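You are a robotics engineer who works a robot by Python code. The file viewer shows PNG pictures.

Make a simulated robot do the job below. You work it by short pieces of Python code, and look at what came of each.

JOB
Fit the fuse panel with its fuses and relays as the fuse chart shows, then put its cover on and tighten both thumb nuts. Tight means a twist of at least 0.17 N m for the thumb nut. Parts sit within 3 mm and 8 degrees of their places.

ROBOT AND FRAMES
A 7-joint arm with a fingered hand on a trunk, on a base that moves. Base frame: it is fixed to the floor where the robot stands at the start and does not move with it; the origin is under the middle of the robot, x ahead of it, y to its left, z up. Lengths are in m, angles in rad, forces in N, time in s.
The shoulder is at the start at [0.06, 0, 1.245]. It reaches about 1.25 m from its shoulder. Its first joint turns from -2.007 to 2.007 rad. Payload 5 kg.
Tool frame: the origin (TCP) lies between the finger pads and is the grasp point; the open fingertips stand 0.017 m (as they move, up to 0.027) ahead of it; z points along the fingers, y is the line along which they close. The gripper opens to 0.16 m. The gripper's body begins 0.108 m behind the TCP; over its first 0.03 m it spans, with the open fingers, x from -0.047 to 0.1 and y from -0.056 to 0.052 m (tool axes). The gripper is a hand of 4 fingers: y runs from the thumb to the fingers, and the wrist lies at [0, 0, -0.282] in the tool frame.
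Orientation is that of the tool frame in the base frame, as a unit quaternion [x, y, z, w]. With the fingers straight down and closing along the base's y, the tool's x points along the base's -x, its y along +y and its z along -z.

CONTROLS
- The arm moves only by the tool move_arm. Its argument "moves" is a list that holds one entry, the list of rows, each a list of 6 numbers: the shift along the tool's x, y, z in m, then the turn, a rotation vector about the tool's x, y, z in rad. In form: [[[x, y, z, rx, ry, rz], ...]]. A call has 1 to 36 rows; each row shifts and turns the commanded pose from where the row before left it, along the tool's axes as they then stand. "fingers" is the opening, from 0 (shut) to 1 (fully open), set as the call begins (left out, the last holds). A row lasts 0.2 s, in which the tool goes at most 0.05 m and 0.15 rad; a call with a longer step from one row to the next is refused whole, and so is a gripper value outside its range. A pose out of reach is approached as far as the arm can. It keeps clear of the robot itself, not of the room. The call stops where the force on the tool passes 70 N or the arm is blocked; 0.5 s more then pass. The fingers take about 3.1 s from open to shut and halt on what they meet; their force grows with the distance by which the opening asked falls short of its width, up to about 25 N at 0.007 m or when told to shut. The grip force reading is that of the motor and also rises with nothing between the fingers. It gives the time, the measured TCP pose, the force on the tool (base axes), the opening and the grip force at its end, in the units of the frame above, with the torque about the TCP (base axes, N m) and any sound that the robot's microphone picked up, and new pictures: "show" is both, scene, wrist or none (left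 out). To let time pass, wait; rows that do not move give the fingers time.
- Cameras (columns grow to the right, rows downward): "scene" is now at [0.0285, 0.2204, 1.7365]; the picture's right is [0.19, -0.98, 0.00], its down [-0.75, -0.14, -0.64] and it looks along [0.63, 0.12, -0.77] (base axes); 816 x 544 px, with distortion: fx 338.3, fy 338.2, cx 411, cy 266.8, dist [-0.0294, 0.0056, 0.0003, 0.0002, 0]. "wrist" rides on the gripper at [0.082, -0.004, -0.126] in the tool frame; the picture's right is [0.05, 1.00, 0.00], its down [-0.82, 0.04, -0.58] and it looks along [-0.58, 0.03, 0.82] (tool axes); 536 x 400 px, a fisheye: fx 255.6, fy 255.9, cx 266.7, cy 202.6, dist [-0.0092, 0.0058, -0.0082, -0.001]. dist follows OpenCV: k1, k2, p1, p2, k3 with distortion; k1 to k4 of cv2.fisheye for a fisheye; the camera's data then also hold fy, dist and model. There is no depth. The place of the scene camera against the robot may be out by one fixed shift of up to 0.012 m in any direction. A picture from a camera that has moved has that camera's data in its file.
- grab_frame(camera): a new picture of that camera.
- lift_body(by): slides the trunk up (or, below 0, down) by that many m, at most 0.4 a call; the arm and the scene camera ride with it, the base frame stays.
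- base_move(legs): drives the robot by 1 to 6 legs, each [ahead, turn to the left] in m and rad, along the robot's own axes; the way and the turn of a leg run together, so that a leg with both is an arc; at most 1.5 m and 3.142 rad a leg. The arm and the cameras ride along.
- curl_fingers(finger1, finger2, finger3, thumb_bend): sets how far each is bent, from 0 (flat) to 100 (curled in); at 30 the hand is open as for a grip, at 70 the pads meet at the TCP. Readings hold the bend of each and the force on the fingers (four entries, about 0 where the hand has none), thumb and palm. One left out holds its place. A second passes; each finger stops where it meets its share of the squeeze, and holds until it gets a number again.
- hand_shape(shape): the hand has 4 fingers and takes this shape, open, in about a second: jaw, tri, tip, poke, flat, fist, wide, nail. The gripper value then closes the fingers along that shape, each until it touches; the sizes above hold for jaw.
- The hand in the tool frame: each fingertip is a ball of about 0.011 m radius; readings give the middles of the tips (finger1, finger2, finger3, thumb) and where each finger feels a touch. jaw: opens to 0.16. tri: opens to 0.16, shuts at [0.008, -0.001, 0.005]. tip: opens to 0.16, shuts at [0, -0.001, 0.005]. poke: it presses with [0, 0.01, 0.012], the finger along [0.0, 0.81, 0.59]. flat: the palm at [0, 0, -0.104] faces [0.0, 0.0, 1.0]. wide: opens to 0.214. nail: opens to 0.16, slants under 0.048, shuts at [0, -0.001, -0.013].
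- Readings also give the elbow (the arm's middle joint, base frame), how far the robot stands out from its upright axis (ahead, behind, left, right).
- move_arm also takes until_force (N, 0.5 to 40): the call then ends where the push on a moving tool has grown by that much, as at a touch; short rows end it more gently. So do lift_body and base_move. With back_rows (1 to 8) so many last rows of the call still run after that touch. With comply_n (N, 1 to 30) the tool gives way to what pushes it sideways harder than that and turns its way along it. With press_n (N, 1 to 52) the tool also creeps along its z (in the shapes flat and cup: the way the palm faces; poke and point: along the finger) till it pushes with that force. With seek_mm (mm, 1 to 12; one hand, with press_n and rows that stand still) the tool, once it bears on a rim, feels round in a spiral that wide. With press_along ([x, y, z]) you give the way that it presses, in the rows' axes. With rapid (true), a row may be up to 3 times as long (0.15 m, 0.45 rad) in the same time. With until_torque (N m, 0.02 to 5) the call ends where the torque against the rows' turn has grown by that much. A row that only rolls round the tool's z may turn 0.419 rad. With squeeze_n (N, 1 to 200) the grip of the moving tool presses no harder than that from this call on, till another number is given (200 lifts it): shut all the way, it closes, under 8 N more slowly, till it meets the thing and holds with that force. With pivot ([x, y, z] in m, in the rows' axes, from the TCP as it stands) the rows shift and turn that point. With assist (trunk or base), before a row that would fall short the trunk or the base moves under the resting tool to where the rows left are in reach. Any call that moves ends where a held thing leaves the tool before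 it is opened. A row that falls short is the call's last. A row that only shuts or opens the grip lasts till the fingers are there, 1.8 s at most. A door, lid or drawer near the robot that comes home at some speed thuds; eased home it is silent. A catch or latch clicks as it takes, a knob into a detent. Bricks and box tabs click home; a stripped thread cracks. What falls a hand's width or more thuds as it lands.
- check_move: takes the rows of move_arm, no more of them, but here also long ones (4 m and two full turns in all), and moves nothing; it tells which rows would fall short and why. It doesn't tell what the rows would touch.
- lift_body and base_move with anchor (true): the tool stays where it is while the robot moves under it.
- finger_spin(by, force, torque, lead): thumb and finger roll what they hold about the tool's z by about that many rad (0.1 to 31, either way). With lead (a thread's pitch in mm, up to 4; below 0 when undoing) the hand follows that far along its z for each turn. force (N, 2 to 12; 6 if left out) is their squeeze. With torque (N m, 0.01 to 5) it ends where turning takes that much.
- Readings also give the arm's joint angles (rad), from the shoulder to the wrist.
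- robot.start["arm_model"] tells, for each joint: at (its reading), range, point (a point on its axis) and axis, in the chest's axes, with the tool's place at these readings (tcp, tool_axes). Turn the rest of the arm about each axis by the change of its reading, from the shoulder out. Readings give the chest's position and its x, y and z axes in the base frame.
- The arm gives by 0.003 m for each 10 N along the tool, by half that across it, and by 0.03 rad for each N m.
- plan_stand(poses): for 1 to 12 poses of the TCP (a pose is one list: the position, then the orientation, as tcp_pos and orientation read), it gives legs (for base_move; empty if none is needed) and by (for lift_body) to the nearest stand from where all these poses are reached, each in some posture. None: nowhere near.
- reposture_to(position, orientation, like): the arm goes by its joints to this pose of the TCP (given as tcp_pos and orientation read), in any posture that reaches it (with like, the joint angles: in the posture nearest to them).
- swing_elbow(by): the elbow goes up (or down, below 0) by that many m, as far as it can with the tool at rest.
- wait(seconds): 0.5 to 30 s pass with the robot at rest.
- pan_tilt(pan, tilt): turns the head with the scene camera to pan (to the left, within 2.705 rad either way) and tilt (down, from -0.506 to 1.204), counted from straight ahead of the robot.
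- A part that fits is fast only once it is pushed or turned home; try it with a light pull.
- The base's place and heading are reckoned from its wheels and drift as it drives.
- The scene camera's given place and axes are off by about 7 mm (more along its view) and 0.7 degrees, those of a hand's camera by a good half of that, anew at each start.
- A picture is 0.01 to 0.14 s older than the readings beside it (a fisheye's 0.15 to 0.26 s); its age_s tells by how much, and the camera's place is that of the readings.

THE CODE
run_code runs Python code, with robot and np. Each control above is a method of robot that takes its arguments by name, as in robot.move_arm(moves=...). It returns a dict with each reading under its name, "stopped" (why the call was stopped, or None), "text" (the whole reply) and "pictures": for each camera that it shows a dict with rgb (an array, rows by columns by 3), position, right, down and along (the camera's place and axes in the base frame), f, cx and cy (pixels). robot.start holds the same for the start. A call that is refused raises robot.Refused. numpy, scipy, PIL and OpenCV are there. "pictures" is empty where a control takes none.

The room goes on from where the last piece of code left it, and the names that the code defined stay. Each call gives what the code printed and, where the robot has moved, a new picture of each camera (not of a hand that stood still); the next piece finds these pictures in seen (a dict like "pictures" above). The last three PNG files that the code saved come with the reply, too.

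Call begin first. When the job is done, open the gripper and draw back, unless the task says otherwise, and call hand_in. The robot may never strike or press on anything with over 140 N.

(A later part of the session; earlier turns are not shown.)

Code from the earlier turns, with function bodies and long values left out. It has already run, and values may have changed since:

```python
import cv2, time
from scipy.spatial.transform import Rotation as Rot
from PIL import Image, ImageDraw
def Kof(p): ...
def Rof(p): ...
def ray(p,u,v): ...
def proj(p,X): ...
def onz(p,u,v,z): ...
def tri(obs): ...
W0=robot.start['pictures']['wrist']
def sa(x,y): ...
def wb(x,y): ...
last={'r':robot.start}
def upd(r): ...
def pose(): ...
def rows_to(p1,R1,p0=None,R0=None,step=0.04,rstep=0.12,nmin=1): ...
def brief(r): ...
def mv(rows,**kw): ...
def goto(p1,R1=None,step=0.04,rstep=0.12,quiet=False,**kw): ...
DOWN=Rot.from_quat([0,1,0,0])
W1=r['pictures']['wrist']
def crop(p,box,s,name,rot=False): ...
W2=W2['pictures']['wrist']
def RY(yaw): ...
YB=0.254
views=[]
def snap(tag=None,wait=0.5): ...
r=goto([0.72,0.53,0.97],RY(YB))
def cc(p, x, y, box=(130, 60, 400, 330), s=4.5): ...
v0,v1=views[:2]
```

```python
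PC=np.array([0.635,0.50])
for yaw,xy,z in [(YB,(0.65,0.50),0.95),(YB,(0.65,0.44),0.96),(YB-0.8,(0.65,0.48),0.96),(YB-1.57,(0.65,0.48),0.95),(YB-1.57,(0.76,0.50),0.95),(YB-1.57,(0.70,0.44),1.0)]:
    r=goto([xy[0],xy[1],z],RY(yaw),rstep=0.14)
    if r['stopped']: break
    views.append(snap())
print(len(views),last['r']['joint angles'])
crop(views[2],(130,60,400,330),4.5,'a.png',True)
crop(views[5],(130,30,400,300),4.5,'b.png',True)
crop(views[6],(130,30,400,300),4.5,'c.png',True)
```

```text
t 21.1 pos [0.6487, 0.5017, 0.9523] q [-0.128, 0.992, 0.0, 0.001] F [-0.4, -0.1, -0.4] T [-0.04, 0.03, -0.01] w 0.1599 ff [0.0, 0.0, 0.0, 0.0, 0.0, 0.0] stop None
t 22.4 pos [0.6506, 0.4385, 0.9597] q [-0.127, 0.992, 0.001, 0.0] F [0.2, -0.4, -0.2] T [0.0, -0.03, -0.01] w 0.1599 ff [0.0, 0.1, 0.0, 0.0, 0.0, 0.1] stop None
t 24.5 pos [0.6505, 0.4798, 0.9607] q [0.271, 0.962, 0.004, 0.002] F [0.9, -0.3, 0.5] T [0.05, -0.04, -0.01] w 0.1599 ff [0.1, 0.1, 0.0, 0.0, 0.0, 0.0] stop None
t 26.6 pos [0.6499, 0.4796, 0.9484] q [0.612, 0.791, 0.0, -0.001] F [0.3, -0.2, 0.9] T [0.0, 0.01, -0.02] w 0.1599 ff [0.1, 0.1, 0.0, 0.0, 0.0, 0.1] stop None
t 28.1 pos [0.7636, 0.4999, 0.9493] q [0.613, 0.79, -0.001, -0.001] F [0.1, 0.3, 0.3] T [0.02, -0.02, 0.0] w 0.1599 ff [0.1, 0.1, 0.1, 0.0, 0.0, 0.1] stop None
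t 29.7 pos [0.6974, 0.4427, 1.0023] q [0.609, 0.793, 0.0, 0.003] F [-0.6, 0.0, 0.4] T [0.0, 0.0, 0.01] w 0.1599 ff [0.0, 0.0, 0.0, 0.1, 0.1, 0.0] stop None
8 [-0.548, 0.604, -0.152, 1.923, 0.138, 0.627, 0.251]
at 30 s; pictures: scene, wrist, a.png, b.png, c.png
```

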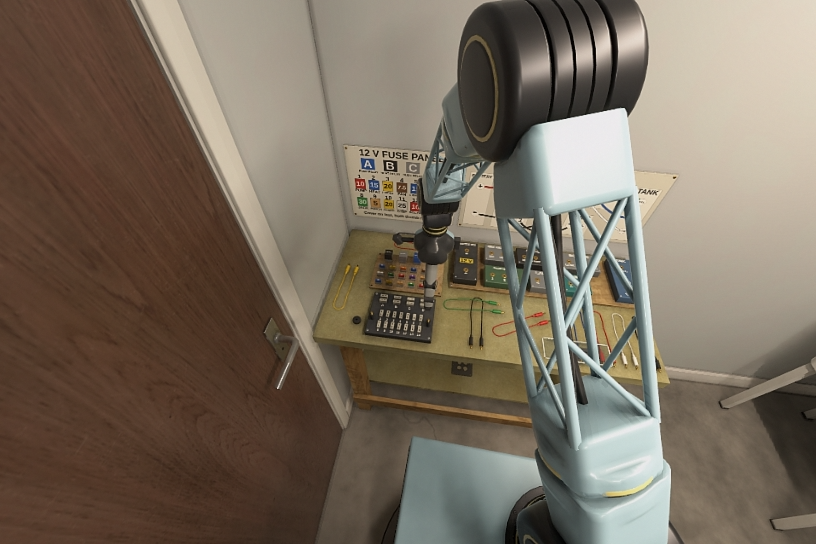

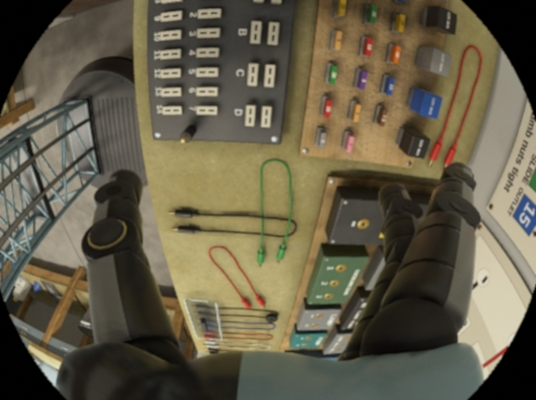

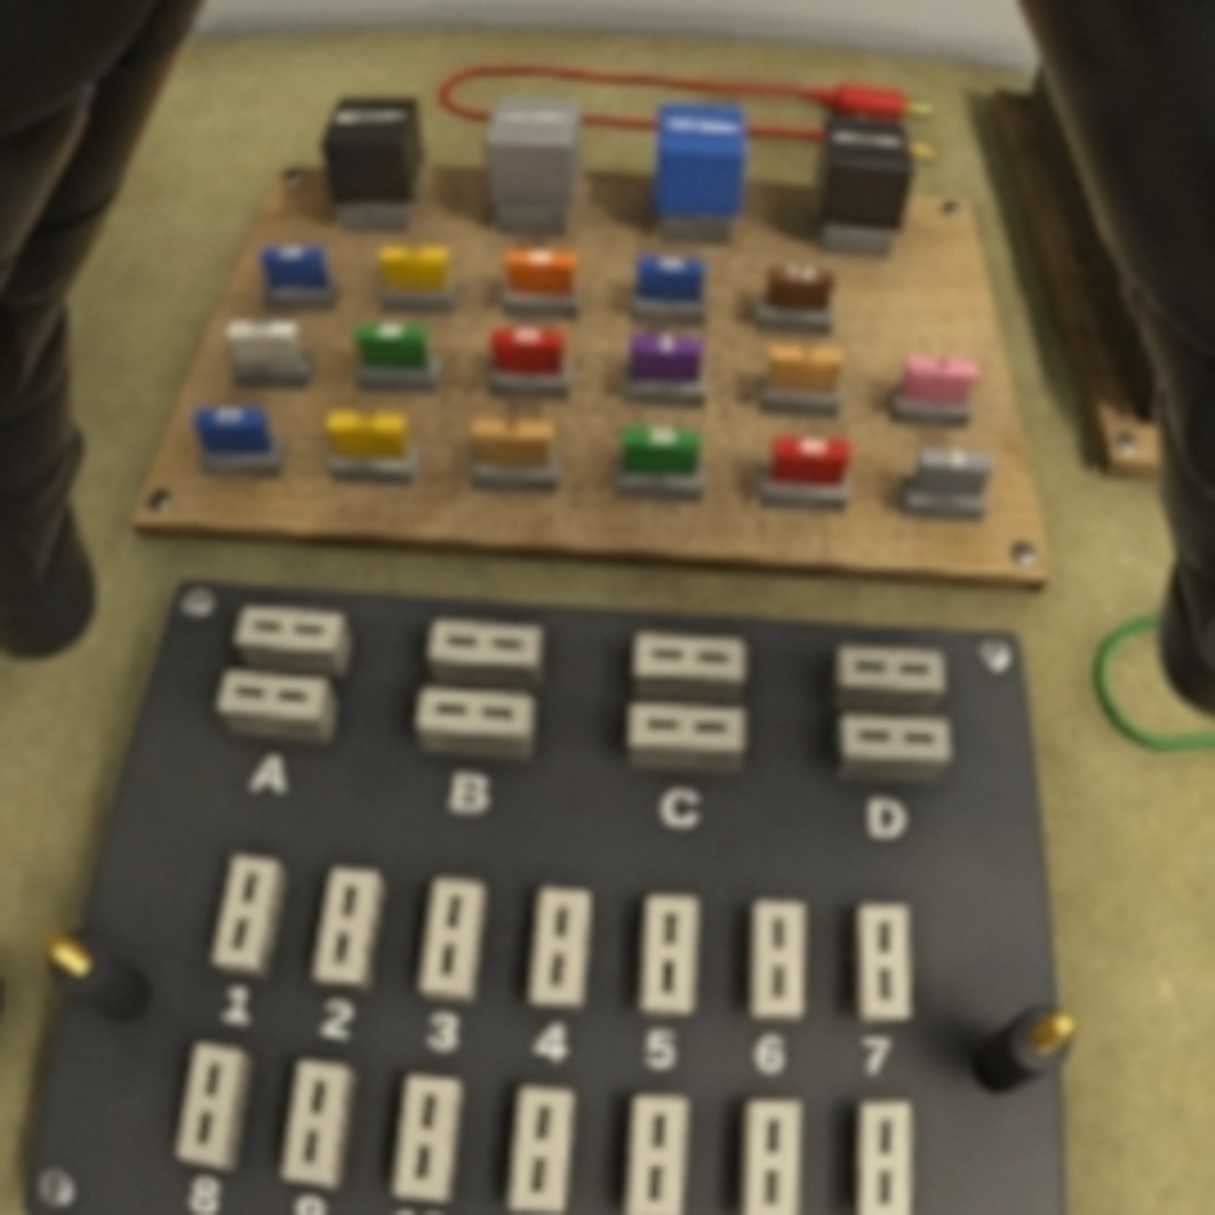

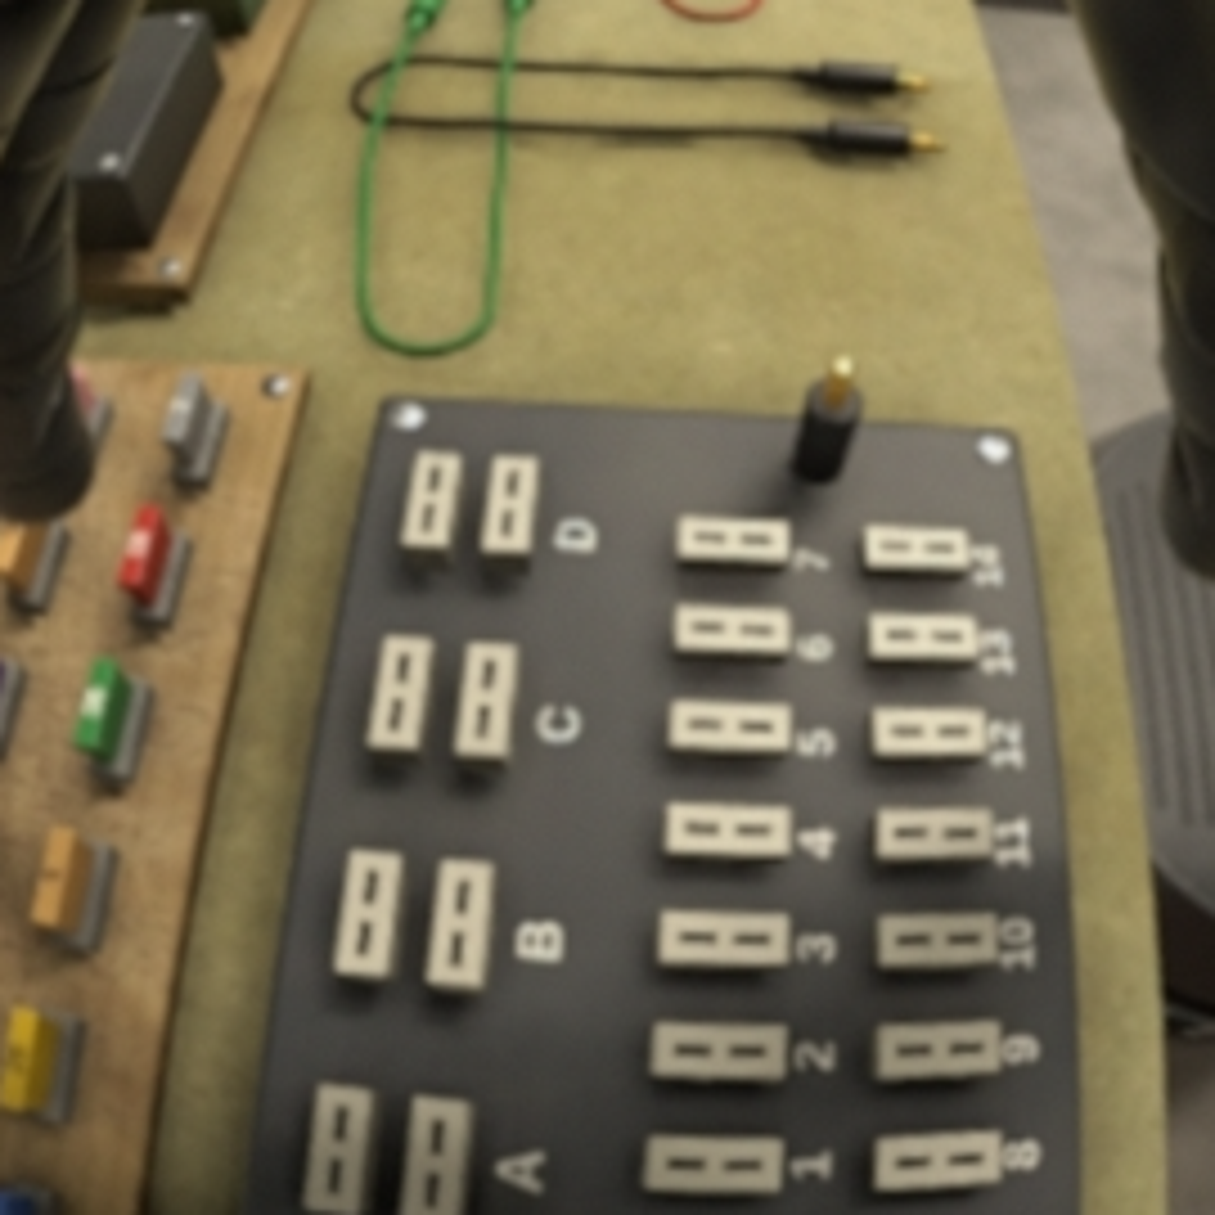

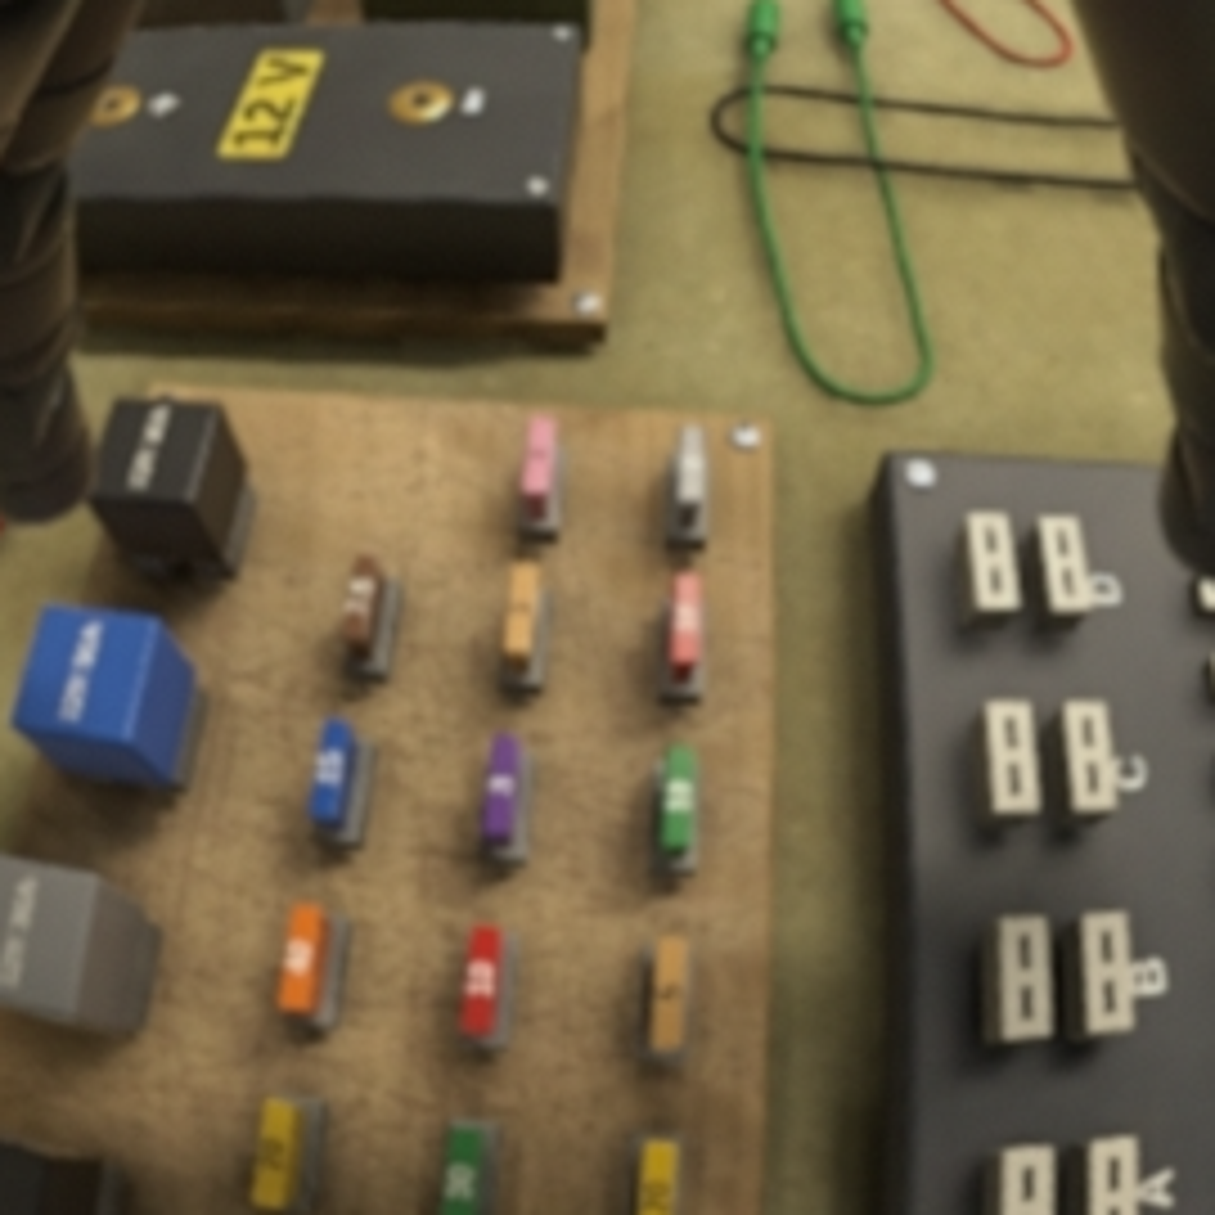

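```python
for yaw,xy,z in [(YB,(0.60,0.52),1.0),(YB+0.8,(0.63,0.51),0.96),(YB+1.57,(0.63,0.50),0.95),(YB+1.57,(0.63,0.56),0.96),(YB+1.57,(0.76,0.55),0.95),(YB+1.57,(0.76,0.60),0.95)]:
    r=goto([xy[0],xy[1],z],RY(yaw),rstep=0.14)
    if r['stopped']: break
    views.append(snap())
print(len(views),last['r']['joint angles'])
crop(views[10],(130,30,400,300),4.5,'a.png',True)
crop(views[12],(130,30,400,300),4.5,'b.png',True)
for v in views:
    R=Rot.from_quat(v['q']); print(R.inv().apply(v['position']-v['tcp']),(R.inv()*Rot.from_matrix(Rof(v))).as_rotvec(),v['age_s'])
```

```text
t 33.1 pos [0.6004, 0.5166, 0.9987] q [-0.127, 0.992, -0.003, -0.001] F [-0.1, -0.7, 0.5] T [0.0, 0.0, 0.01] w 0.1599 ff [0.1, 0.0, 0.1, 0.0, 0.0, 0.0] stop None
t 35.1 pos [0.6291, 0.5106, 0.9607] q [-0.505, 0.863, 0.002, -0.001] F [0.4, -0.3, -1.0] T [0.01, 0.0, -0.01] w 0.1599 ff [0.1, 0.0, 0.1, 0.1, 0.1, 0.0] stop None
t 37.1 pos [0.6309, 0.4996, 0.9506] q [0.79, -0.614, 0.001, 0.001] F [-0.7, 0.3, -0.1] T [-0.03, 0.0, -0.02] w 0.1599 ff [0.0, 0.1, 0.1, 0.1, 0.0, 0.1] stop None
t 38.5 pos [0.6294, 0.5605, 0.9606] q [0.792, -0.611, 0.002, -0.001] F [-0.4, 0.2, 0.4] T [-0.05, 0.05, 0.02] w 0.1599 ff [0.0, 0.0, 0.0, 0.0, 0.0, 0.0] stop None
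t 40.2 pos [0.761, 0.5462, 0.9482] q [0.792, -0.61, -0.002, 0.003] F [0.0, 0.4, 0.4] T [-0.01, -0.02, 0.01] w 0.1599 ff [0.0, 0.2, 0.0, 0.0, 0.1, 0.0] stop None
t 41.6 pos [0.7576, 0.5989, 0.9518] q [0.791, -0.612, 0.001, 0.002] F [-0.2, -0.4, 0.4] T [0.01, -0.02, 0.03] w 0.1599 ff [0.0, 0.1, 0.0, 0.0, 0.0, 0.0] stop None
14 [-0.169, 0.974, 0.604, 1.482, -0.646, 0.894, -2.213]
[ 0.0812 -0.0047 -0.1269] [-0.4902 -0.4663  1.465 ] 0.173
[ 0.082  -0.0053 -0.1276] [-0.4906 -0.4639  1.4666] 0.172
[ 0.0841 -0.0049 -0.1281] [-0.4895 -0.4658  1.4682] 0.171
[ 0.0822 -0.0037 -0.1257] [-0.4919 -0.4665  1.4668] 0.17
[ 0.0831 -0.0051 -0.1253] [-0.493  -0.4659  1.4675] 0.169
[ 0.0804 -0.0055 -0.1262] [-0.4932 -0.4672  1.4697] 0.168
[ 0.0817 -0.0055 -0.1266] [-0.4918 -0.4663  1.466 ] 0.167
[ 0.0799 -0.0049 -0.1265] [-0.4915 -0.4713  1.466 ] 0.182
[ 0.0826 -0.0047 -0.1279] [-0.4898 -0.4632  1.4683] 0.163
[ 0.0814 -0.0048 -0.1263] [-0.4904 -0.4682  1.4679] 0.162
[ 0.0822 -0.0029 -0.1263] [-0.4888 -0.4684  1.4675] 0.177
[ 0.0804 -0.0037 -0.1274] [-0.4887 -0.4644  1.4671] 0.159
[ 0.0819 -0.002  -0.1258] [-0.4942 -0.4696  1.4632] 0.158
[ 0.0828 -0.0043 -0.1257] [-0.4937 -0.4679  1.4662] 0.174
at 42 s; pictures: scene, wrist, a.png, b.png
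```

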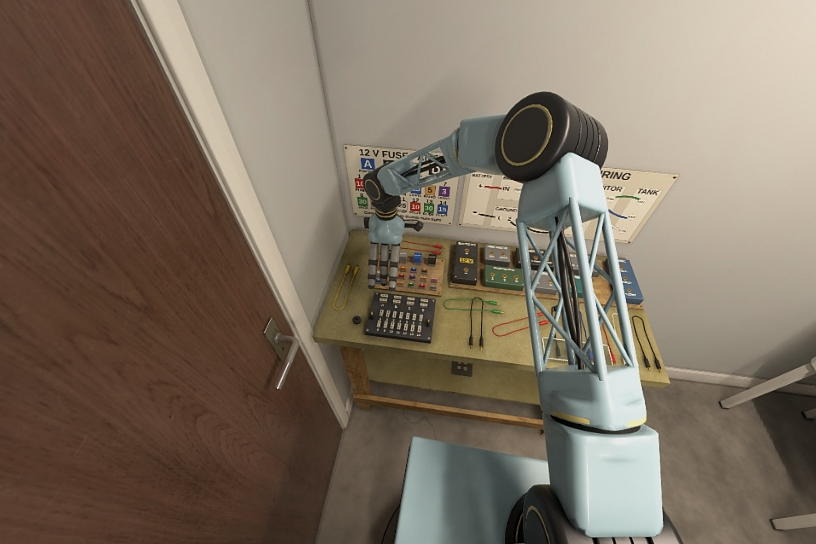

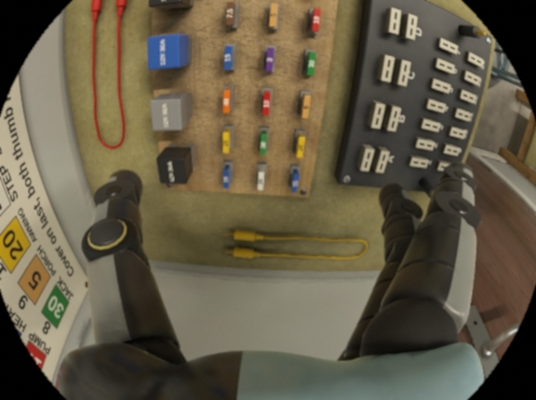

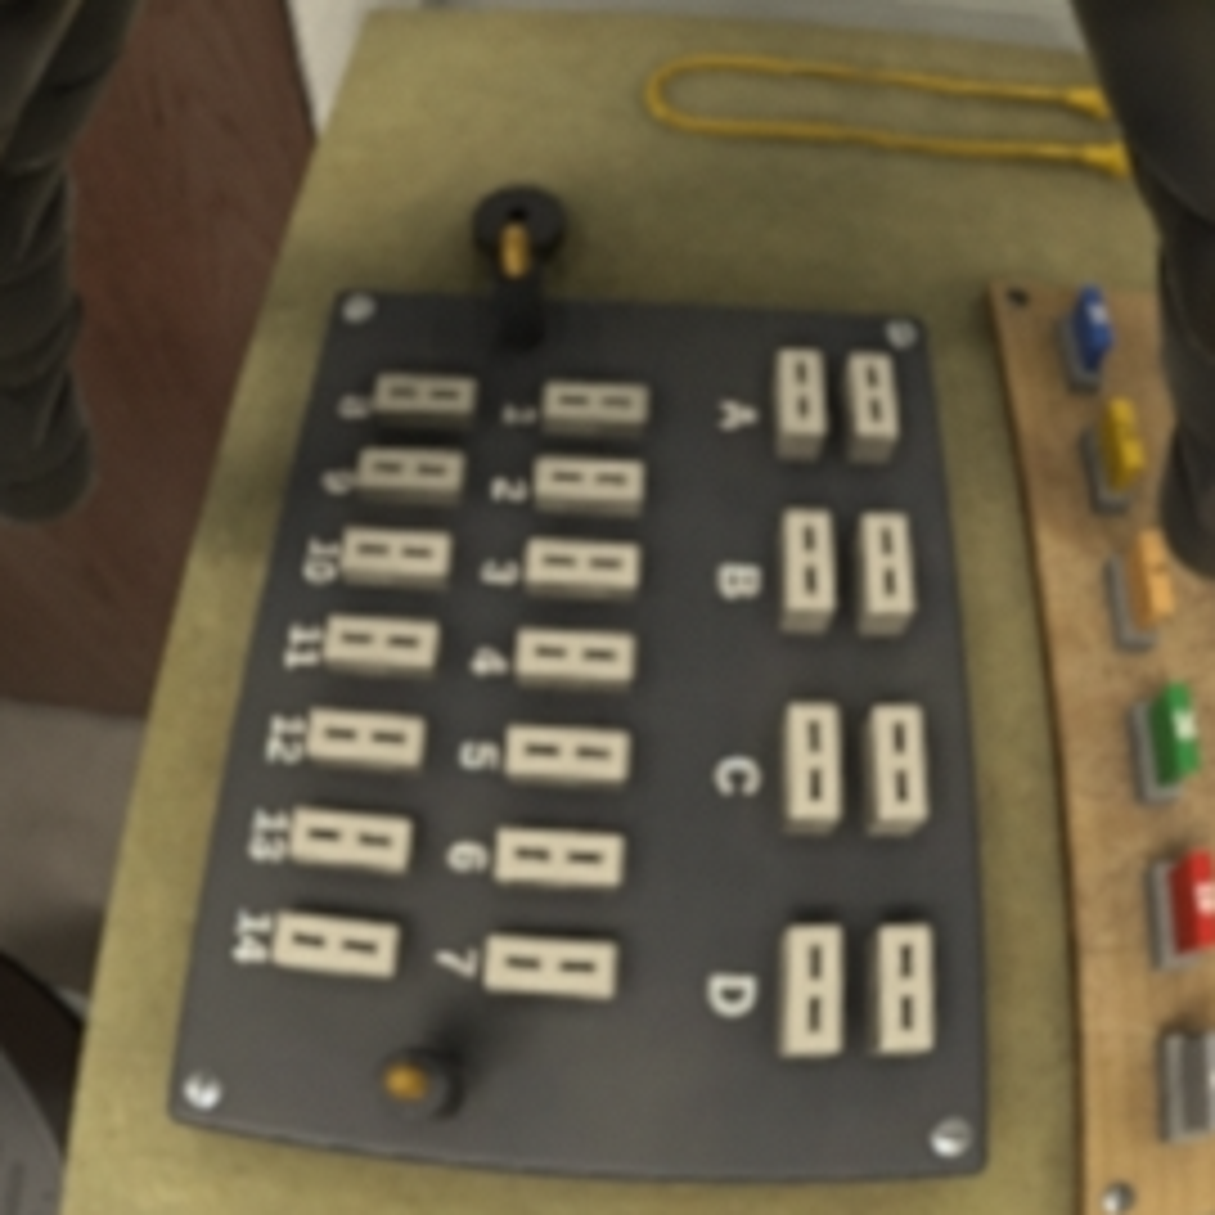

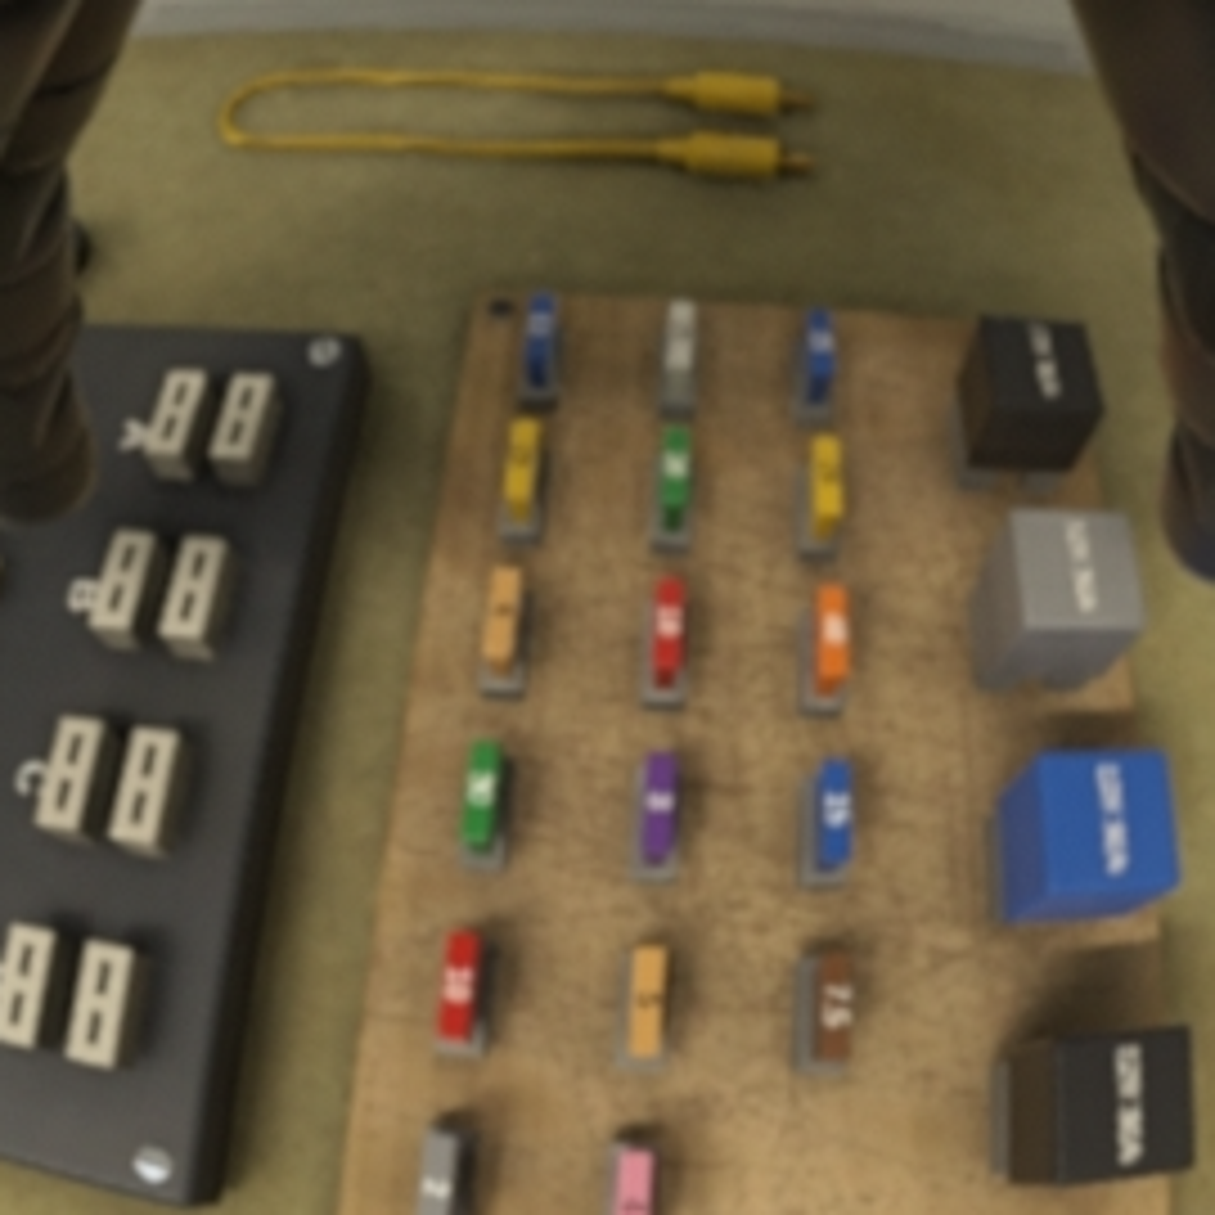

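```python
for i in range(3):
    p=snap(); print(p['tcp'],p['q'],p['position'],p['along'])
def Rz2(a): return np.array([[np.cos(a),-np.sin(a)],[np.sin(a),np.cos(a)]])
def rect(p,c,z,yaw,hx,hy,res=0.0002):
    # image up = +x(bench), left = +y(bench)
    nx=int(2*hx/res);ny=int(2*hy/res)
    X,Y=np.meshgrid(hx-(np.arange(nx)+.5)*res,hy-(np.arange(ny)+.5)*res,indexing='ij')
    P=np.c_[X.ravel(),Y.ravel()]@Rz2(yaw).T+np.array(c[:2])
    uv=proj(p,np.c_[P,np.full(len(P),z)]).astype(np.float32)
    return cv2.remap(p['rgb'],uv[:,0].reshape(nx,ny),uv[:,1].reshape(nx,ny),cv2.INTER_CUBIC)
ims=[rect(views[i],(0.635,0.50),0.8825,0.235,0.075,0.11,0.0003) for i in (0,2,5,10)]
Image.fromarray(np.vstack([np.hstack(ims[:2]),np.hstack(ims[2:])])).save('a.png')
```

```text
[0.7568 0.5997 0.9521] [ 0.791 -0.612  0.001  0.002] [0.7819 0.5212 1.0781] [-0.1756  0.5492 -0.817 ]
[0.7568 0.5997 0.9521] [ 0.791 -0.612  0.001  0.002] [0.782  0.5212 1.0781] [-0.1756  0.5492 -0.817 ]
[0.7568 0.5997 0.9521] [ 0.791 -0.612  0.001  0.002] [0.782  0.5212 1.0781] [-0.1756  0.5492 -0.817 ]
at 44 s; pictures: scene, wrist, a.png
```

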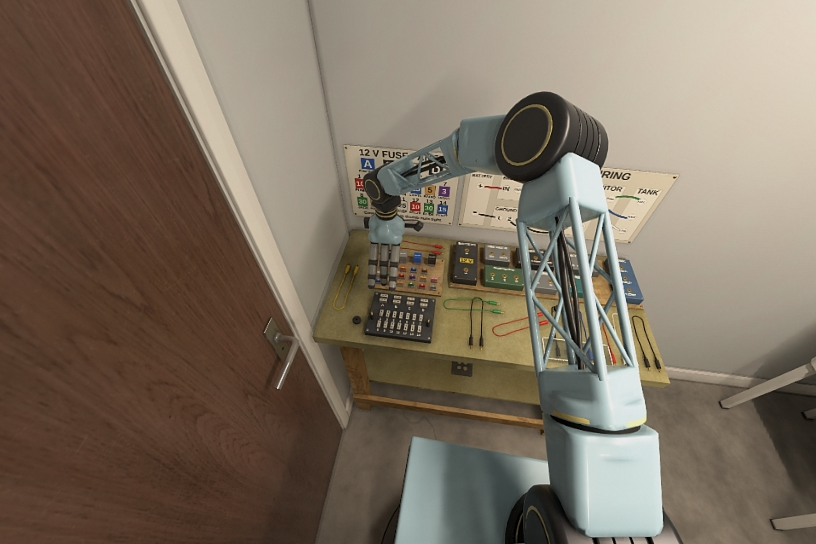

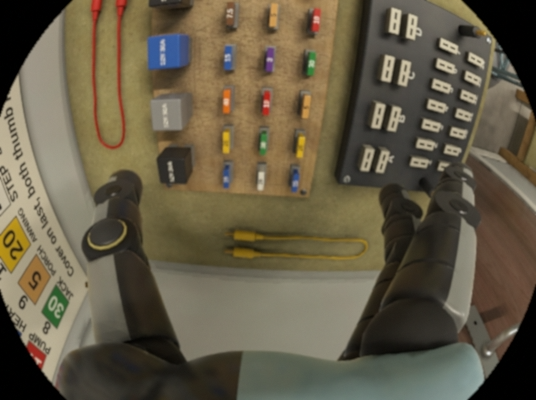

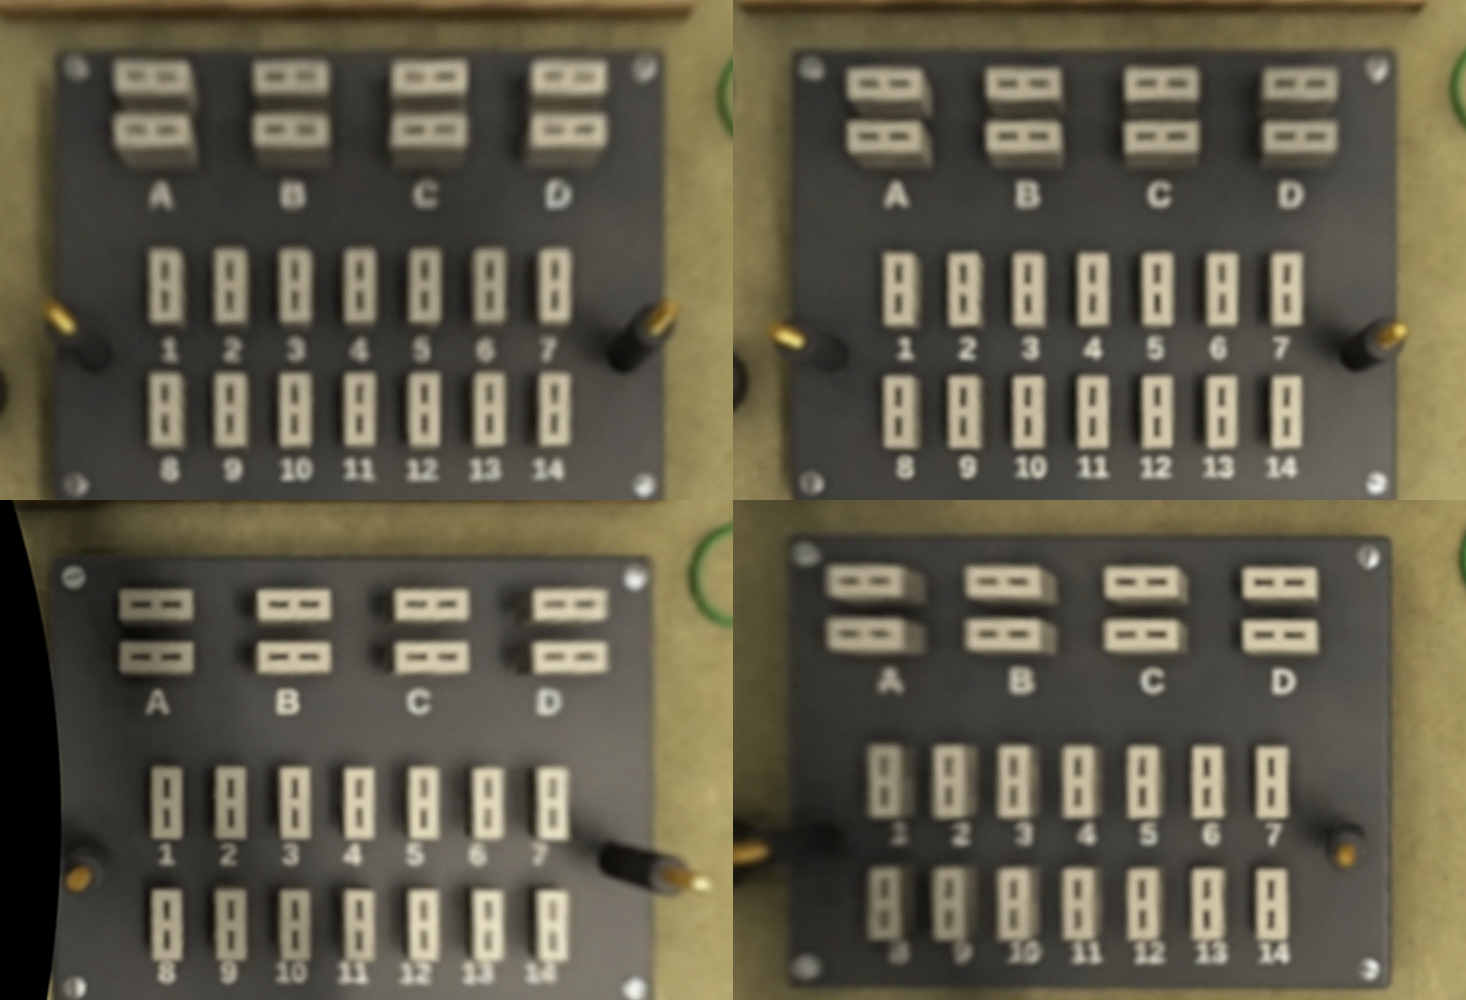

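```python
from scipy.optimize import least_squares
from scipy import ndimage as ndi
def model(g):
    pitch,x1,x2,so,rp,xr1,xr2,yr=g
    pts=[];ax=[]
    for x in (x1,x2):
        for i in range(7):
            for s in (1,-1): pts.append([x+s*so,(3-i)*pitch,0]);ax.append(0)
    for i in range(4):
        for x in (xr1,xr2):
            for s in (1,-1): pts.append([x,(1.5-i)*rp+yr+s*so,0]);ax.append(1)
    return np.array(pts),np.array(ax)
g0=np.array([0.0194,-0.011,-0.048,0.0044,0.0415,0.050,0.0342,0.0])
pan0=np.array([0.635,0.5015,0.8825,0.235])
def toW(pan,P):
    P=np.atleast_2d(P); return np.c_[P[:,:2]@Rz2(pan[3]).T+pan[:2],P[:,2]+pan[2]]
def detect(p,pan,g,search=0.008,use=None,dbg=False):
    res=0.0002;hx,hy=0.08,0.10
    im=rect(p,pan[:2],pan[2],pan[3],hx,hy,res).astype(np.float32).mean(2)
    L=np.log(im+10)
    cl=ndi.grey_closing(ndi.gaussian_filter(L,1.5),size=(23,23))
    bh=(cl-ndi.gaussian_filter(L,1.5))*(np.exp(cl)>85)
    P,ax=model(g)
    ij=np.c_[(hx-P[:,0])/res-.5,(hy-P[:,1])/res-.5]
    if use is None: use=np.ones(len(P),bool)
    sm=ndi.gaussian_filter(bh,3); n=int(search/res)
    best=(-1,0,0)
    ii=np.round(ij[use]).astype(int)
    pad=np.pad(sm,n); acc=np.zeros((2*n+1,2*n+1))
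    for a,b in ii: acc+=np.minimum(pad[a:a+2*n+1,b:b+2*n+1],0.3)
    da,db=np.unravel_index(acc.argmax(),acc.shape);off=np.array([da-n,db-n])
    out=[];
    for k in np.where(use)[0]:
        c=ij[k]+off; h=(20,10) if ax[k]==0 else (10,20)
        ok=True
        for it in range(4):
            a,b=np.round(c).astype(int)
            if a-h[0]<0 or b-h[1]<0: ok=False;break
            w=bh[a-h[0]:a+h[0]+1,b-h[1]:b+h[1]+1]
            if w.size==0 or w.max()<0.12: ok=False;break
            w=np.maximum(w-0.35*w.max(),0)
            m=ndi.center_of_mass(w); c=np.array([a-h[0]+m[0],b-h[1]+m[1]])
        if not ok or np.linalg.norm(c-ij[k]-off)>11: continue
        X=toW(pan,[hx-(c[0]+.5)*res,hy-(c[1]+.5)*res,0])
        uv=proj(p,X)[0]
        if uv[0]<5 or uv[1]<5: continue
        out.append((k,uv[0],uv[1]))
    return np.array(out),off*res
def withpose(p,pos,R):
    q=dict(p);q['position']=np.array(pos);q['right'],q['down'],q['along']=R[:,0],R[:,1],R[:,2];return q
def pnp(p,X,uv):
    R0=Rof(p)
    def f(x): return (proj(withpose(p,p['position']+x[:3],Rot.from_rotvec(x[3:]).as_matrix()@R0),X)-uv).ravel()
    s=least_squares(f,np.zeros(6),loss='soft_l1',f_scale=0.3,x_scale=0.001)
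    return s.x,np.sqrt(np.mean(s.fun**2)),np.median(np.abs(s.fun))
dets=[]
for v in views:
    d,off=detect(v,pan0,g0); dets.append(d)
    P,_=model(g0)
    x,e,m=pnp(v,toW(pan0,P[d[:,0].astype(int)]),d[:,1:])
    print(len(d),off,x,round(e,2),round(m,2))
```

```text
44 [-0.0016 -0.0006] [ 0.0052 -0.      0.0012 -0.0028  0.0226  0.0011] 0.21 0.14
30 [-0.002  -0.0002] [-0.0074 -0.0022  0.0014  0.0065 -0.0262  0.0017] 0.4 0.27
44 [-0.0002 -0.0012] [ 0.0033 -0.      0.0004 -0.0021  0.0112  0.0001] 0.17 0.08
40 [0.0002 0.0014] [ 0.0027  0.0039  0.0045 -0.0154  0.0187 -0.007 ] 0.29 0.2
44 [0.0026 0.    ] [ 0.0041 -0.0014  0.0009  0.009   0.0056  0.003 ] 0.2 0.14
44 [ 0.006  -0.0008] [ 0.0093 -0.0022  0.004   0.0203  0.019   0.0038] 0.47 0.27
17 [ 0.0022 -0.002 ] [ 0.0096  0.0019 -0.0019 -0.0092  0.0305  0.0021] 0.35 0.14
36 [0.0052 0.0016] [ 0.0096 -0.002   0.0015  0.0179  0.0198 -0.0012] 0.45 0.35
44 [0.0006 0.    ] [ 0.0062 -0.0002  0.0006  0.001   0.0171  0.0029] 0.19 0.1
44 [-0.0028 -0.003 ] [ 0.0011 -0.0004  0.0028 -0.0151  0.0137 -0.0032] 0.24 0.18
43 [-0.0006 -0.005 ] [ 0.0053 -0.0013  0.0042 -0.0269  0.0221 -0.0017] 0.47 0.34
42 [-0.0002 -0.008 ] [ 0.0008 -0.0062  0.0022 -0.0146 -0.0017 -0.0059] 0.42 0.26
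17 [-0.0024 -0.0068] [ 0.0072 -0.0081 -0.0031 -0.0037  0.0347 -0.0041] 0.2 0.13
16 [-0.0028 -0.0078] [ 0.0002 -0.0085  0.0009  0.0009 -0.0026  0.0004] 0.17 0.1
at 44 s; pictures: none, as the robot has not moved
```

```python
tc0=np.mean([Rot.from_quat(v['q']).inv().apply(v['position']-v['tcp']) for v in views],0)
Rc0=Rot.concatenate([Rot.from_quat(v['q']).inv()*Rot.from_matrix(Rof(v)) for v in views]).mean()
print(tc0,Rc0.as_matrix().T)
def toolpose(v,src):
    if src=='tcp': return v['tcp'],Rot.from_quat(v['q'])
    R=Rot.from_matrix(Rof(v))*Rc0.inv(); return v['position']-R.apply(tc0),R
def bundle(views,dets,src,sp=0.0006,sr=0.002,intr=False):
    TP=[toolpose(v,src) for v in views]
    def unpack(x): return x[:3],x[3:6],pan0+x[6:10],g0+np.r_[x[10],0,x[11:17]],x[17:21],x[21:].reshape(-1,6)
    def f(x):
        dt,dr,pan,g,ki,nz=unpack(x);P,_=model(g);PW=toW(pan,P);out=[]
        for v,d,(t,R),n in zip(views,dets,TP,nz):
            R2=Rot.from_rotvec(n[3:])*R;t2=t+n[:3]
            q=withpose(v,t2+R2.apply(tc0+dt),(R2*Rot.from_rotvec(dr)*Rc0).as_matrix())
            q['f']=v['f']*(1+ki[0]);q['fy']=v['fy']*(1+ki[1]);q['cx']=v['cx']+ki[2]*255;q['cy']=v['cy']+ki[3]*255
            out.append((proj(q,PW[d[:,0].astype(int)])-d[:,1:]).ravel()/0.15)
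        out+= [(nz[:,:3]/sp).ravel(),(nz[:,3:]/sr).ravel(),dt/0.004,dr/0.008,ki/(0.005 if intr else 1e-5)]
        return np.concatenate(out)
    s=least_squares(f,np.zeros(21+6*len(views)),x_scale=0.001,loss='soft_l1',f_scale=2)
    cov=np.linalg.inv(s.jac.T@s.jac); sd=np.sqrt(np.diag(cov))
    dt,dr,pan,g,ki,nz=unpack(s.x)
    print(src,'cost',s.cost,'dt',dt,sd[:3],'dr',dr,sd[3:6],'\npan',pan,sd[6:10],'\ng',g*1000,'ki',ki,sd[17:21],'\nnoise sd',nz.std(0)*1000,'px',np.median(np.abs(s.fun[:-6*len(views)-10]))*0.15)
    return dt,dr,pan,g,ki,nz
t=time.time()
B1=bundle(views,dets,'cam');B2=bundle(views,dets,'tcp');B3=bundle(views,dets,'cam',intr=True);print(time.time()-t)
print(B1[5]*1000)
```

```text
[ 0.0818 -0.0044 -0.1266] [[ 0.0516  0.9987  0.0002]
 [-0.8151  0.0422 -0.5778]
 [-0.577   0.0297  0.8162]]
cam cost 1149.754633245907 dt [ 0.0018  0.0028 -0.0008] [0.0004 0.0003 0.004 ] dr [ 0.0002  0.0171 -0.0041] [0.0012 0.0014 0.0027] 
pan [0.6295 0.5043 0.8758 0.238 ] [0.0003 0.0002 0.0041 0.0027] 
g [ 20.0358 -11.     -49.0631   4.6744  42.4551  50.9074  34.7959   0.0964] ki [-0.  0.  0.  0.] [0. 0. 0. 0.] 
noise sd [0.7283 0.6349 0.6359 5.5552 9.5337 1.8438] px 0.13114300836269877
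tcp cost 1162.8860411235746 dt [ 0.0014  0.0028 -0.001 ] [0.0004 0.0004 0.004 ] dr [ 0.0004  0.0174 -0.0061] [0.0012 0.0015 0.0027] 
pan [0.6303 0.5048 0.8756 0.2403] [0.0003 0.0002 0.0042 0.0027] 
g [ 20.0713 -11.     -49.13     4.6825  42.5353  51.0192  34.8794   0.097 ] ki [-0.  0.  0.  0.] [0. 0. 0. 0.] 
noise sd [0.589  0.6882 0.847  6.4015 8.994  2.2622] px 0.1306271347657031
cam cost 1086.065562604974 dt [ 0.003   0.0027 -0.0006] [0.0005 0.0004 0.004 ] dr [-0.0053 -0.0079 -0.0051] [0.0018 0.0031 0.0027] 
pan [0.6298 0.5042 0.874  0.2375] [0.0003 0.0002 0.0041 0.0027] 
g [ 19.917  -11.     -48.8724   4.6528  42.3051  50.6754  34.6261   0.0825] ki [0.0086 0.0147 0.0037 0.027 ] [0.0028 0.0032 0.002  0.0035] 
noise sd [0.66   0.5992 0.6311 4.798  8.0386 2.347 ] px 0.12806211888434405
52.92914652824402
[[ -0.1793  -0.1422   0.0609  -1.0958  21.3753   0.8171]
 [ -0.6302   0.8322  -0.5229   0.3581   3.7005   0.9436]
 [  0.9633   0.0724  -1.3272  -0.288   15.2394   0.4509]
 [ -0.3149  -0.7934   1.0342  -0.8402  14.8861  -3.3753]
 [  0.3199  -0.6665  -0.6027  -8.2441  12.389    0.5243]
 [  0.0615   0.7918   0.4483  -7.8888  20.4423   2.0811]
 [ -0.8449  -0.0258  -0.6517 -10.8487   1.0509  -1.6404]
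 [ -0.2098  -0.2746   0.549   -2.9678   6.4405   0.0692]
 [  1.9388   1.1834   0.5912   0.3124  16.1571   1.3893]
 [ -0.6044   0.3027   0.4516   2.5695  23.5415  -0.6675]
 [  0.3242   0.0626   0.5305   0.6641  34.2809  -1.1175]
 [ -0.3463  -1.0226   0.0045   1.4722  19.0215  -4.2783]
 [  0.8389  -0.6455  -0.1643   6.1199   3.2269   1.2837]
 [ -0.3463   0.4367  -0.6369  11.5092   0.0814   1.935 ]]
at 44 s; pictures: none, as the robot has not moved
```

```python
from scipy.sparse import lil_matrix
def model2(g):
    P,ax=model(g[:8]);P[28:,2]=g[8];P[:,2]+=g[9]*P[:,0]+g[10]*P[:,1];return P,ax
def bundle(views,dets,src,sp=0.0006,sr=0.002,intr=False,tilt=0.01):
    TP=[toolpose(v,src) for v in views];N=24
    def unpack(x): return x[:3],x[3:6],pan0+x[6:10],np.r_[g0+np.r_[x[10],0,x[11:17]],x[21:24]],x[17:21],x[N:].reshape(-1,6)
    def one(x,i,PW):
        v,d,(t,R)=views[i],dets[i],TP[i];n=x[N+6*i:N+6*i+6];dt,dr,ki=x[:3],x[3:6],x[17:21]
        R2=Rot.from_rotvec(n[3:])*R;t2=t+n[:3]
        q=withpose(v,t2+R2.apply(tc0+dt),(R2*Rot.from_rotvec(dr)*Rc0).as_matrix())
        q['f']=v['f']*(1+ki[0]);q['fy']=v['fy']*(1+ki[1]);q['cx']=v['cx']+ki[2]*255;q['cy']=v['cy']+ki[3]*255
        return np.r_[(proj(q,PW[d[:,0].astype(int)])-d[:,1:]).ravel()/0.15,n[:3]/sp,n[3:]/sr]
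    def parts(x):
        dt,dr,pan,g,ki,nz=unpack(x);P,_=model2(g);PW=toW(pan,P)
        return [one(x,i,PW) for i in range(len(views))]+[np.r_[dt/0.004,dr/0.008,ki/(0.005 if intr else 1e-5),g[9:]/tilt]]
    x=np.zeros(N+6*len(views));h=1e-6
    for it in range(6):
        ps=parts(x);r=np.concatenate(ps);st=np.cumsum([0]+[len(a) for a in ps]);J=np.zeros((len(r),len(x)))
        for k in range(N):
            y=x.copy();y[k]+=h;J[:,k]=(np.concatenate(parts(y))-r)/h
        for k in range(6):
            y=x.copy();y[N+k::6]+=h;dd=(np.concatenate(parts(y))-r)/h
            for i in range(len(views)): J[st[i]:st[i+1],N+6*i+k]=dd[st[i]:st[i+1]]
        w=1/np.sqrt(1+(r/2)**2) if it else np.ones(len(r))
        H=J.T@(J*w[:,None]);x-=np.linalg.solve(H,J.T@(w*r))
    sd=np.sqrt(np.diag(np.linalg.inv(H)))
    dt,dr,pan,g,ki,nz=unpack(x)
    print(src,'cost',(4*(np.sqrt(1+(r/2)**2)-1)).sum(),'dt',dt,sd[:3],'dr',dr,sd[3:6],'\npan',pan,sd[6:10],'\ng',g*1000,'ki',ki,sd[17:21],'\nnoise sd',nz.std(0)*1000,'px',np.median(np.abs(r))*0.15)
    return dt,dr,pan,g,ki,nz
t=time.time()
B1=bundle(views,dets,'cam');B2=bundle(views,dets,'tcp');B3=bundle(views,dets,'cam',intr=True);print(time.time()-t)
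print(B1[5]*1000)
```

```text
cam cost 230.76309671069154 dt [ 0.0039  0.0026 -0.    ] [0.0003 0.0003 0.004 ] dr [-0.0013  0.003  -0.0051] [0.0009 0.0009 0.0024] 
pan [0.6314 0.5045 0.8755 0.2397] [0.0002 0.0002 0.004  0.0024] 
g [ 19.9963 -11.     -49.0249   4.6548  42.0295  50.0811  34.0619   0.0047   3.8709  -1.183   -0.5756] ki [ 0. -0.  0.  0.] [0. 0. 0. 0.] 
noise sd [0.5616 0.6247 0.5573 0.8072 0.9799 1.1704] px 0.05455948830682189
tcp cost 233.87164835786143 dt [0.0034 0.0026 0.0003] [0.0003 0.0003 0.004 ] dr [-0.001   0.0031 -0.0067] [0.0009 0.0009 0.0024] 
pan [0.6324 0.5051 0.875  0.2413] [0.0002 0.0002 0.004  0.0024] 
g [ 20.0004 -11.     -49.036    4.6562  42.0419  50.0972  34.0726   0.0029   3.8787  -1.2775  -0.7763] ki [ 0. -0.  0.  0.] [0. 0. 0. 0.] 
noise sd [0.4877 0.4848 0.6574 1.4228 0.9804 1.4525] px 0.05441235442037851
cam cost 221.98285240003486 dt [ 0.004   0.0028 -0.0001] [0.0004 0.0003 0.004 ] dr [-0.0035  0.0045 -0.0062] [0.0015 0.0022 0.0025] 
pan [0.6315 0.5046 0.8748 0.2395] [0.0002 0.0002 0.004  0.0024] 
g [ 20.0053 -11.     -49.0402   4.655   42.0137  50.0535  34.0504  -0.0033   3.8996   0.2095  -0.5133] ki [ 0.0033  0.0021  0.0034 -0.0002] [0.0019 0.002  0.0017 0.0023] 
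noise sd [0.5663 0.6304 0.5253 0.8365 0.7559 1.153 ] px 0.05173033147691087
3.61175537109375
[[-0.7466 -0.3448 -1.1317 -0.2697  1.2275  0.4611]
 [-0.0812  0.809   0.2437 -0.3354  0.068   1.2579]
 [ 1.111   0.0215 -0.8856  0.4264 -0.6655  0.7683]
 [-0.2776 -0.6032  1.1308 -0.0525 -1.55   -1.3583]
 [ 0.4222 -0.8713 -0.2856 -0.5893 -0.9625 -0.5651]
 [ 0.1412  0.5596  0.2663  1.2518  0.9291  0.1254]
 [-0.7139 -0.5511  0.5716 -0.8432  0.7209  0.137 ]
 [-0.0756  0.5418 -0.0332  1.2304  0.434  -0.7884]
 [ 0.7791  0.8223 -0.3804  0.4911 -0.1119  0.8468]
 [-0.9154  0.2126  0.2589 -0.1665  0.481   1.2343]
 [-0.1551  0.2223 -0.0585 -0.6292  2.0602  1.4479]
 [-0.0076 -1.2061 -0.286  -1.4087  0.655  -2.4084]
 [ 0.5978 -0.381   0.4041  0.6623 -1.3947 -1.8742]
 [ 0.0213  0.5377  0.0722  1.2659  0.1459  0.5685]]
at 44 s; pictures: none, as the robot has not moved
```

```python
dtB=(B1[0]+B2[0])/2; drB=(B1[1]+B2[1])/2; 
pan=(B1[2]+B2[2])/2; G=B1[3].copy(); G[9:]=0
r=goto([0.62,0.40,1.05],RY(YB),rstep=0.14)
Z=[[0,0,0,0,0,0]]
def grip(w,n=1,**kw):
    return mv(Z*n,fingers=float(np.clip(w/0.16,0,1)),**kw)
ims=[]
for sh in ('tip','nail'):
    r=upd(robot.hand_shape(shape=sh))
    for w in (0.03,0.012,0.0):
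        grip(w,n=12); p=snap(); print(sh,w,last['r']['gripper_width'],last['r']['bend'],p['tips'].tolist(),last['r']['finger forces'])
        ims.append(cv2.resize(p['rgb'][130:370,140:400][::-1,::-1],None,fx=2,fy=2,interpolation=cv2.INTER_CUBIC))
Image.fromarray(np.vstack([np.hstack(ims[:3]),np.hstack(ims[3:])])).save('a.png')
```

```text
t 46.5 pos [0.6232, 0.4006, 1.0495] q [-0.127, 0.992, 0.008, 0.001] F [-0.3, -1.6, -0.9] T [0.01, -0.03, 0.01] w 0.1599 ff [0.0, 0.0, 0.0, 0.1, 0.1, 0.0] stop None
tip 0.03 0.0297 [5.0, 63.0, 5.0, 62.0] [[0.0294, 0.1191, -0.0106], [0.0001, 0.025, 0.0057], [-0.0299, 0.1194, -0.0102], [-0.0004, -0.0282, 0.0046]] [0.1, 0.0, 0.0, 0.0, 0.1, 0.0]
tip 0.012 0.0109 [2.0, 67.0, 1.0, 67.0] [[0.0302, 0.1237, -0.0146], [0.0002, 0.0162, 0.0069], [-0.03, 0.1253, -0.0151], [0.0002, -0.0178, 0.0035]] [0.1, 0.0, 0.1, 0.1, 0.0, 0.0]
tip 0.0 0.0002 [27.0, 71.0, 27.0, 71.0] [[0.0305, 0.0938, 0.0049], [0.0002, 0.007, 0.0047], [-0.03, 0.0949, 0.0033], [0.0, -0.0106, 0.0035]] [0.0, 0.1, 0.1, 0.1, 0.1, 0.0]
nail 0.03 0.0302 [2.0, 68.0, 1.0, 53.0] [[0.0295, 0.1223, -0.0135], [0.0001, 0.0251, -0.0117], [-0.0301, 0.1239, -0.0133], [0.0004, -0.0279, -0.0143]] [0.0, 0.1, 0.1, 0.1, 0.0, 0.0]
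nail 0.012 0.0113 [1.0, 72.0, 1.0, 58.0] [[0.0298, 0.125, -0.0149], [0.0004, 0.016, -0.0114], [-0.0301, 0.1254, -0.0151], [0.0006, -0.019, -0.014]] [0.0, 0.0, 0.0, 0.0, 0.0, 0.1]
nail 0.0 0.0 [27.0, 76.0, 27.0, 86.0] [[0.0294, 0.094, 0.0053], [0.0005, 0.0073, -0.0127], [-0.0303, 0.0947, 0.0044], [-0.0001, -0.0104, -0.0147]] [0.0, 0.0, 0.0, 0.1, 0.0, 0.0]
at 74 s; pictures: scene, wrist, a.png
```

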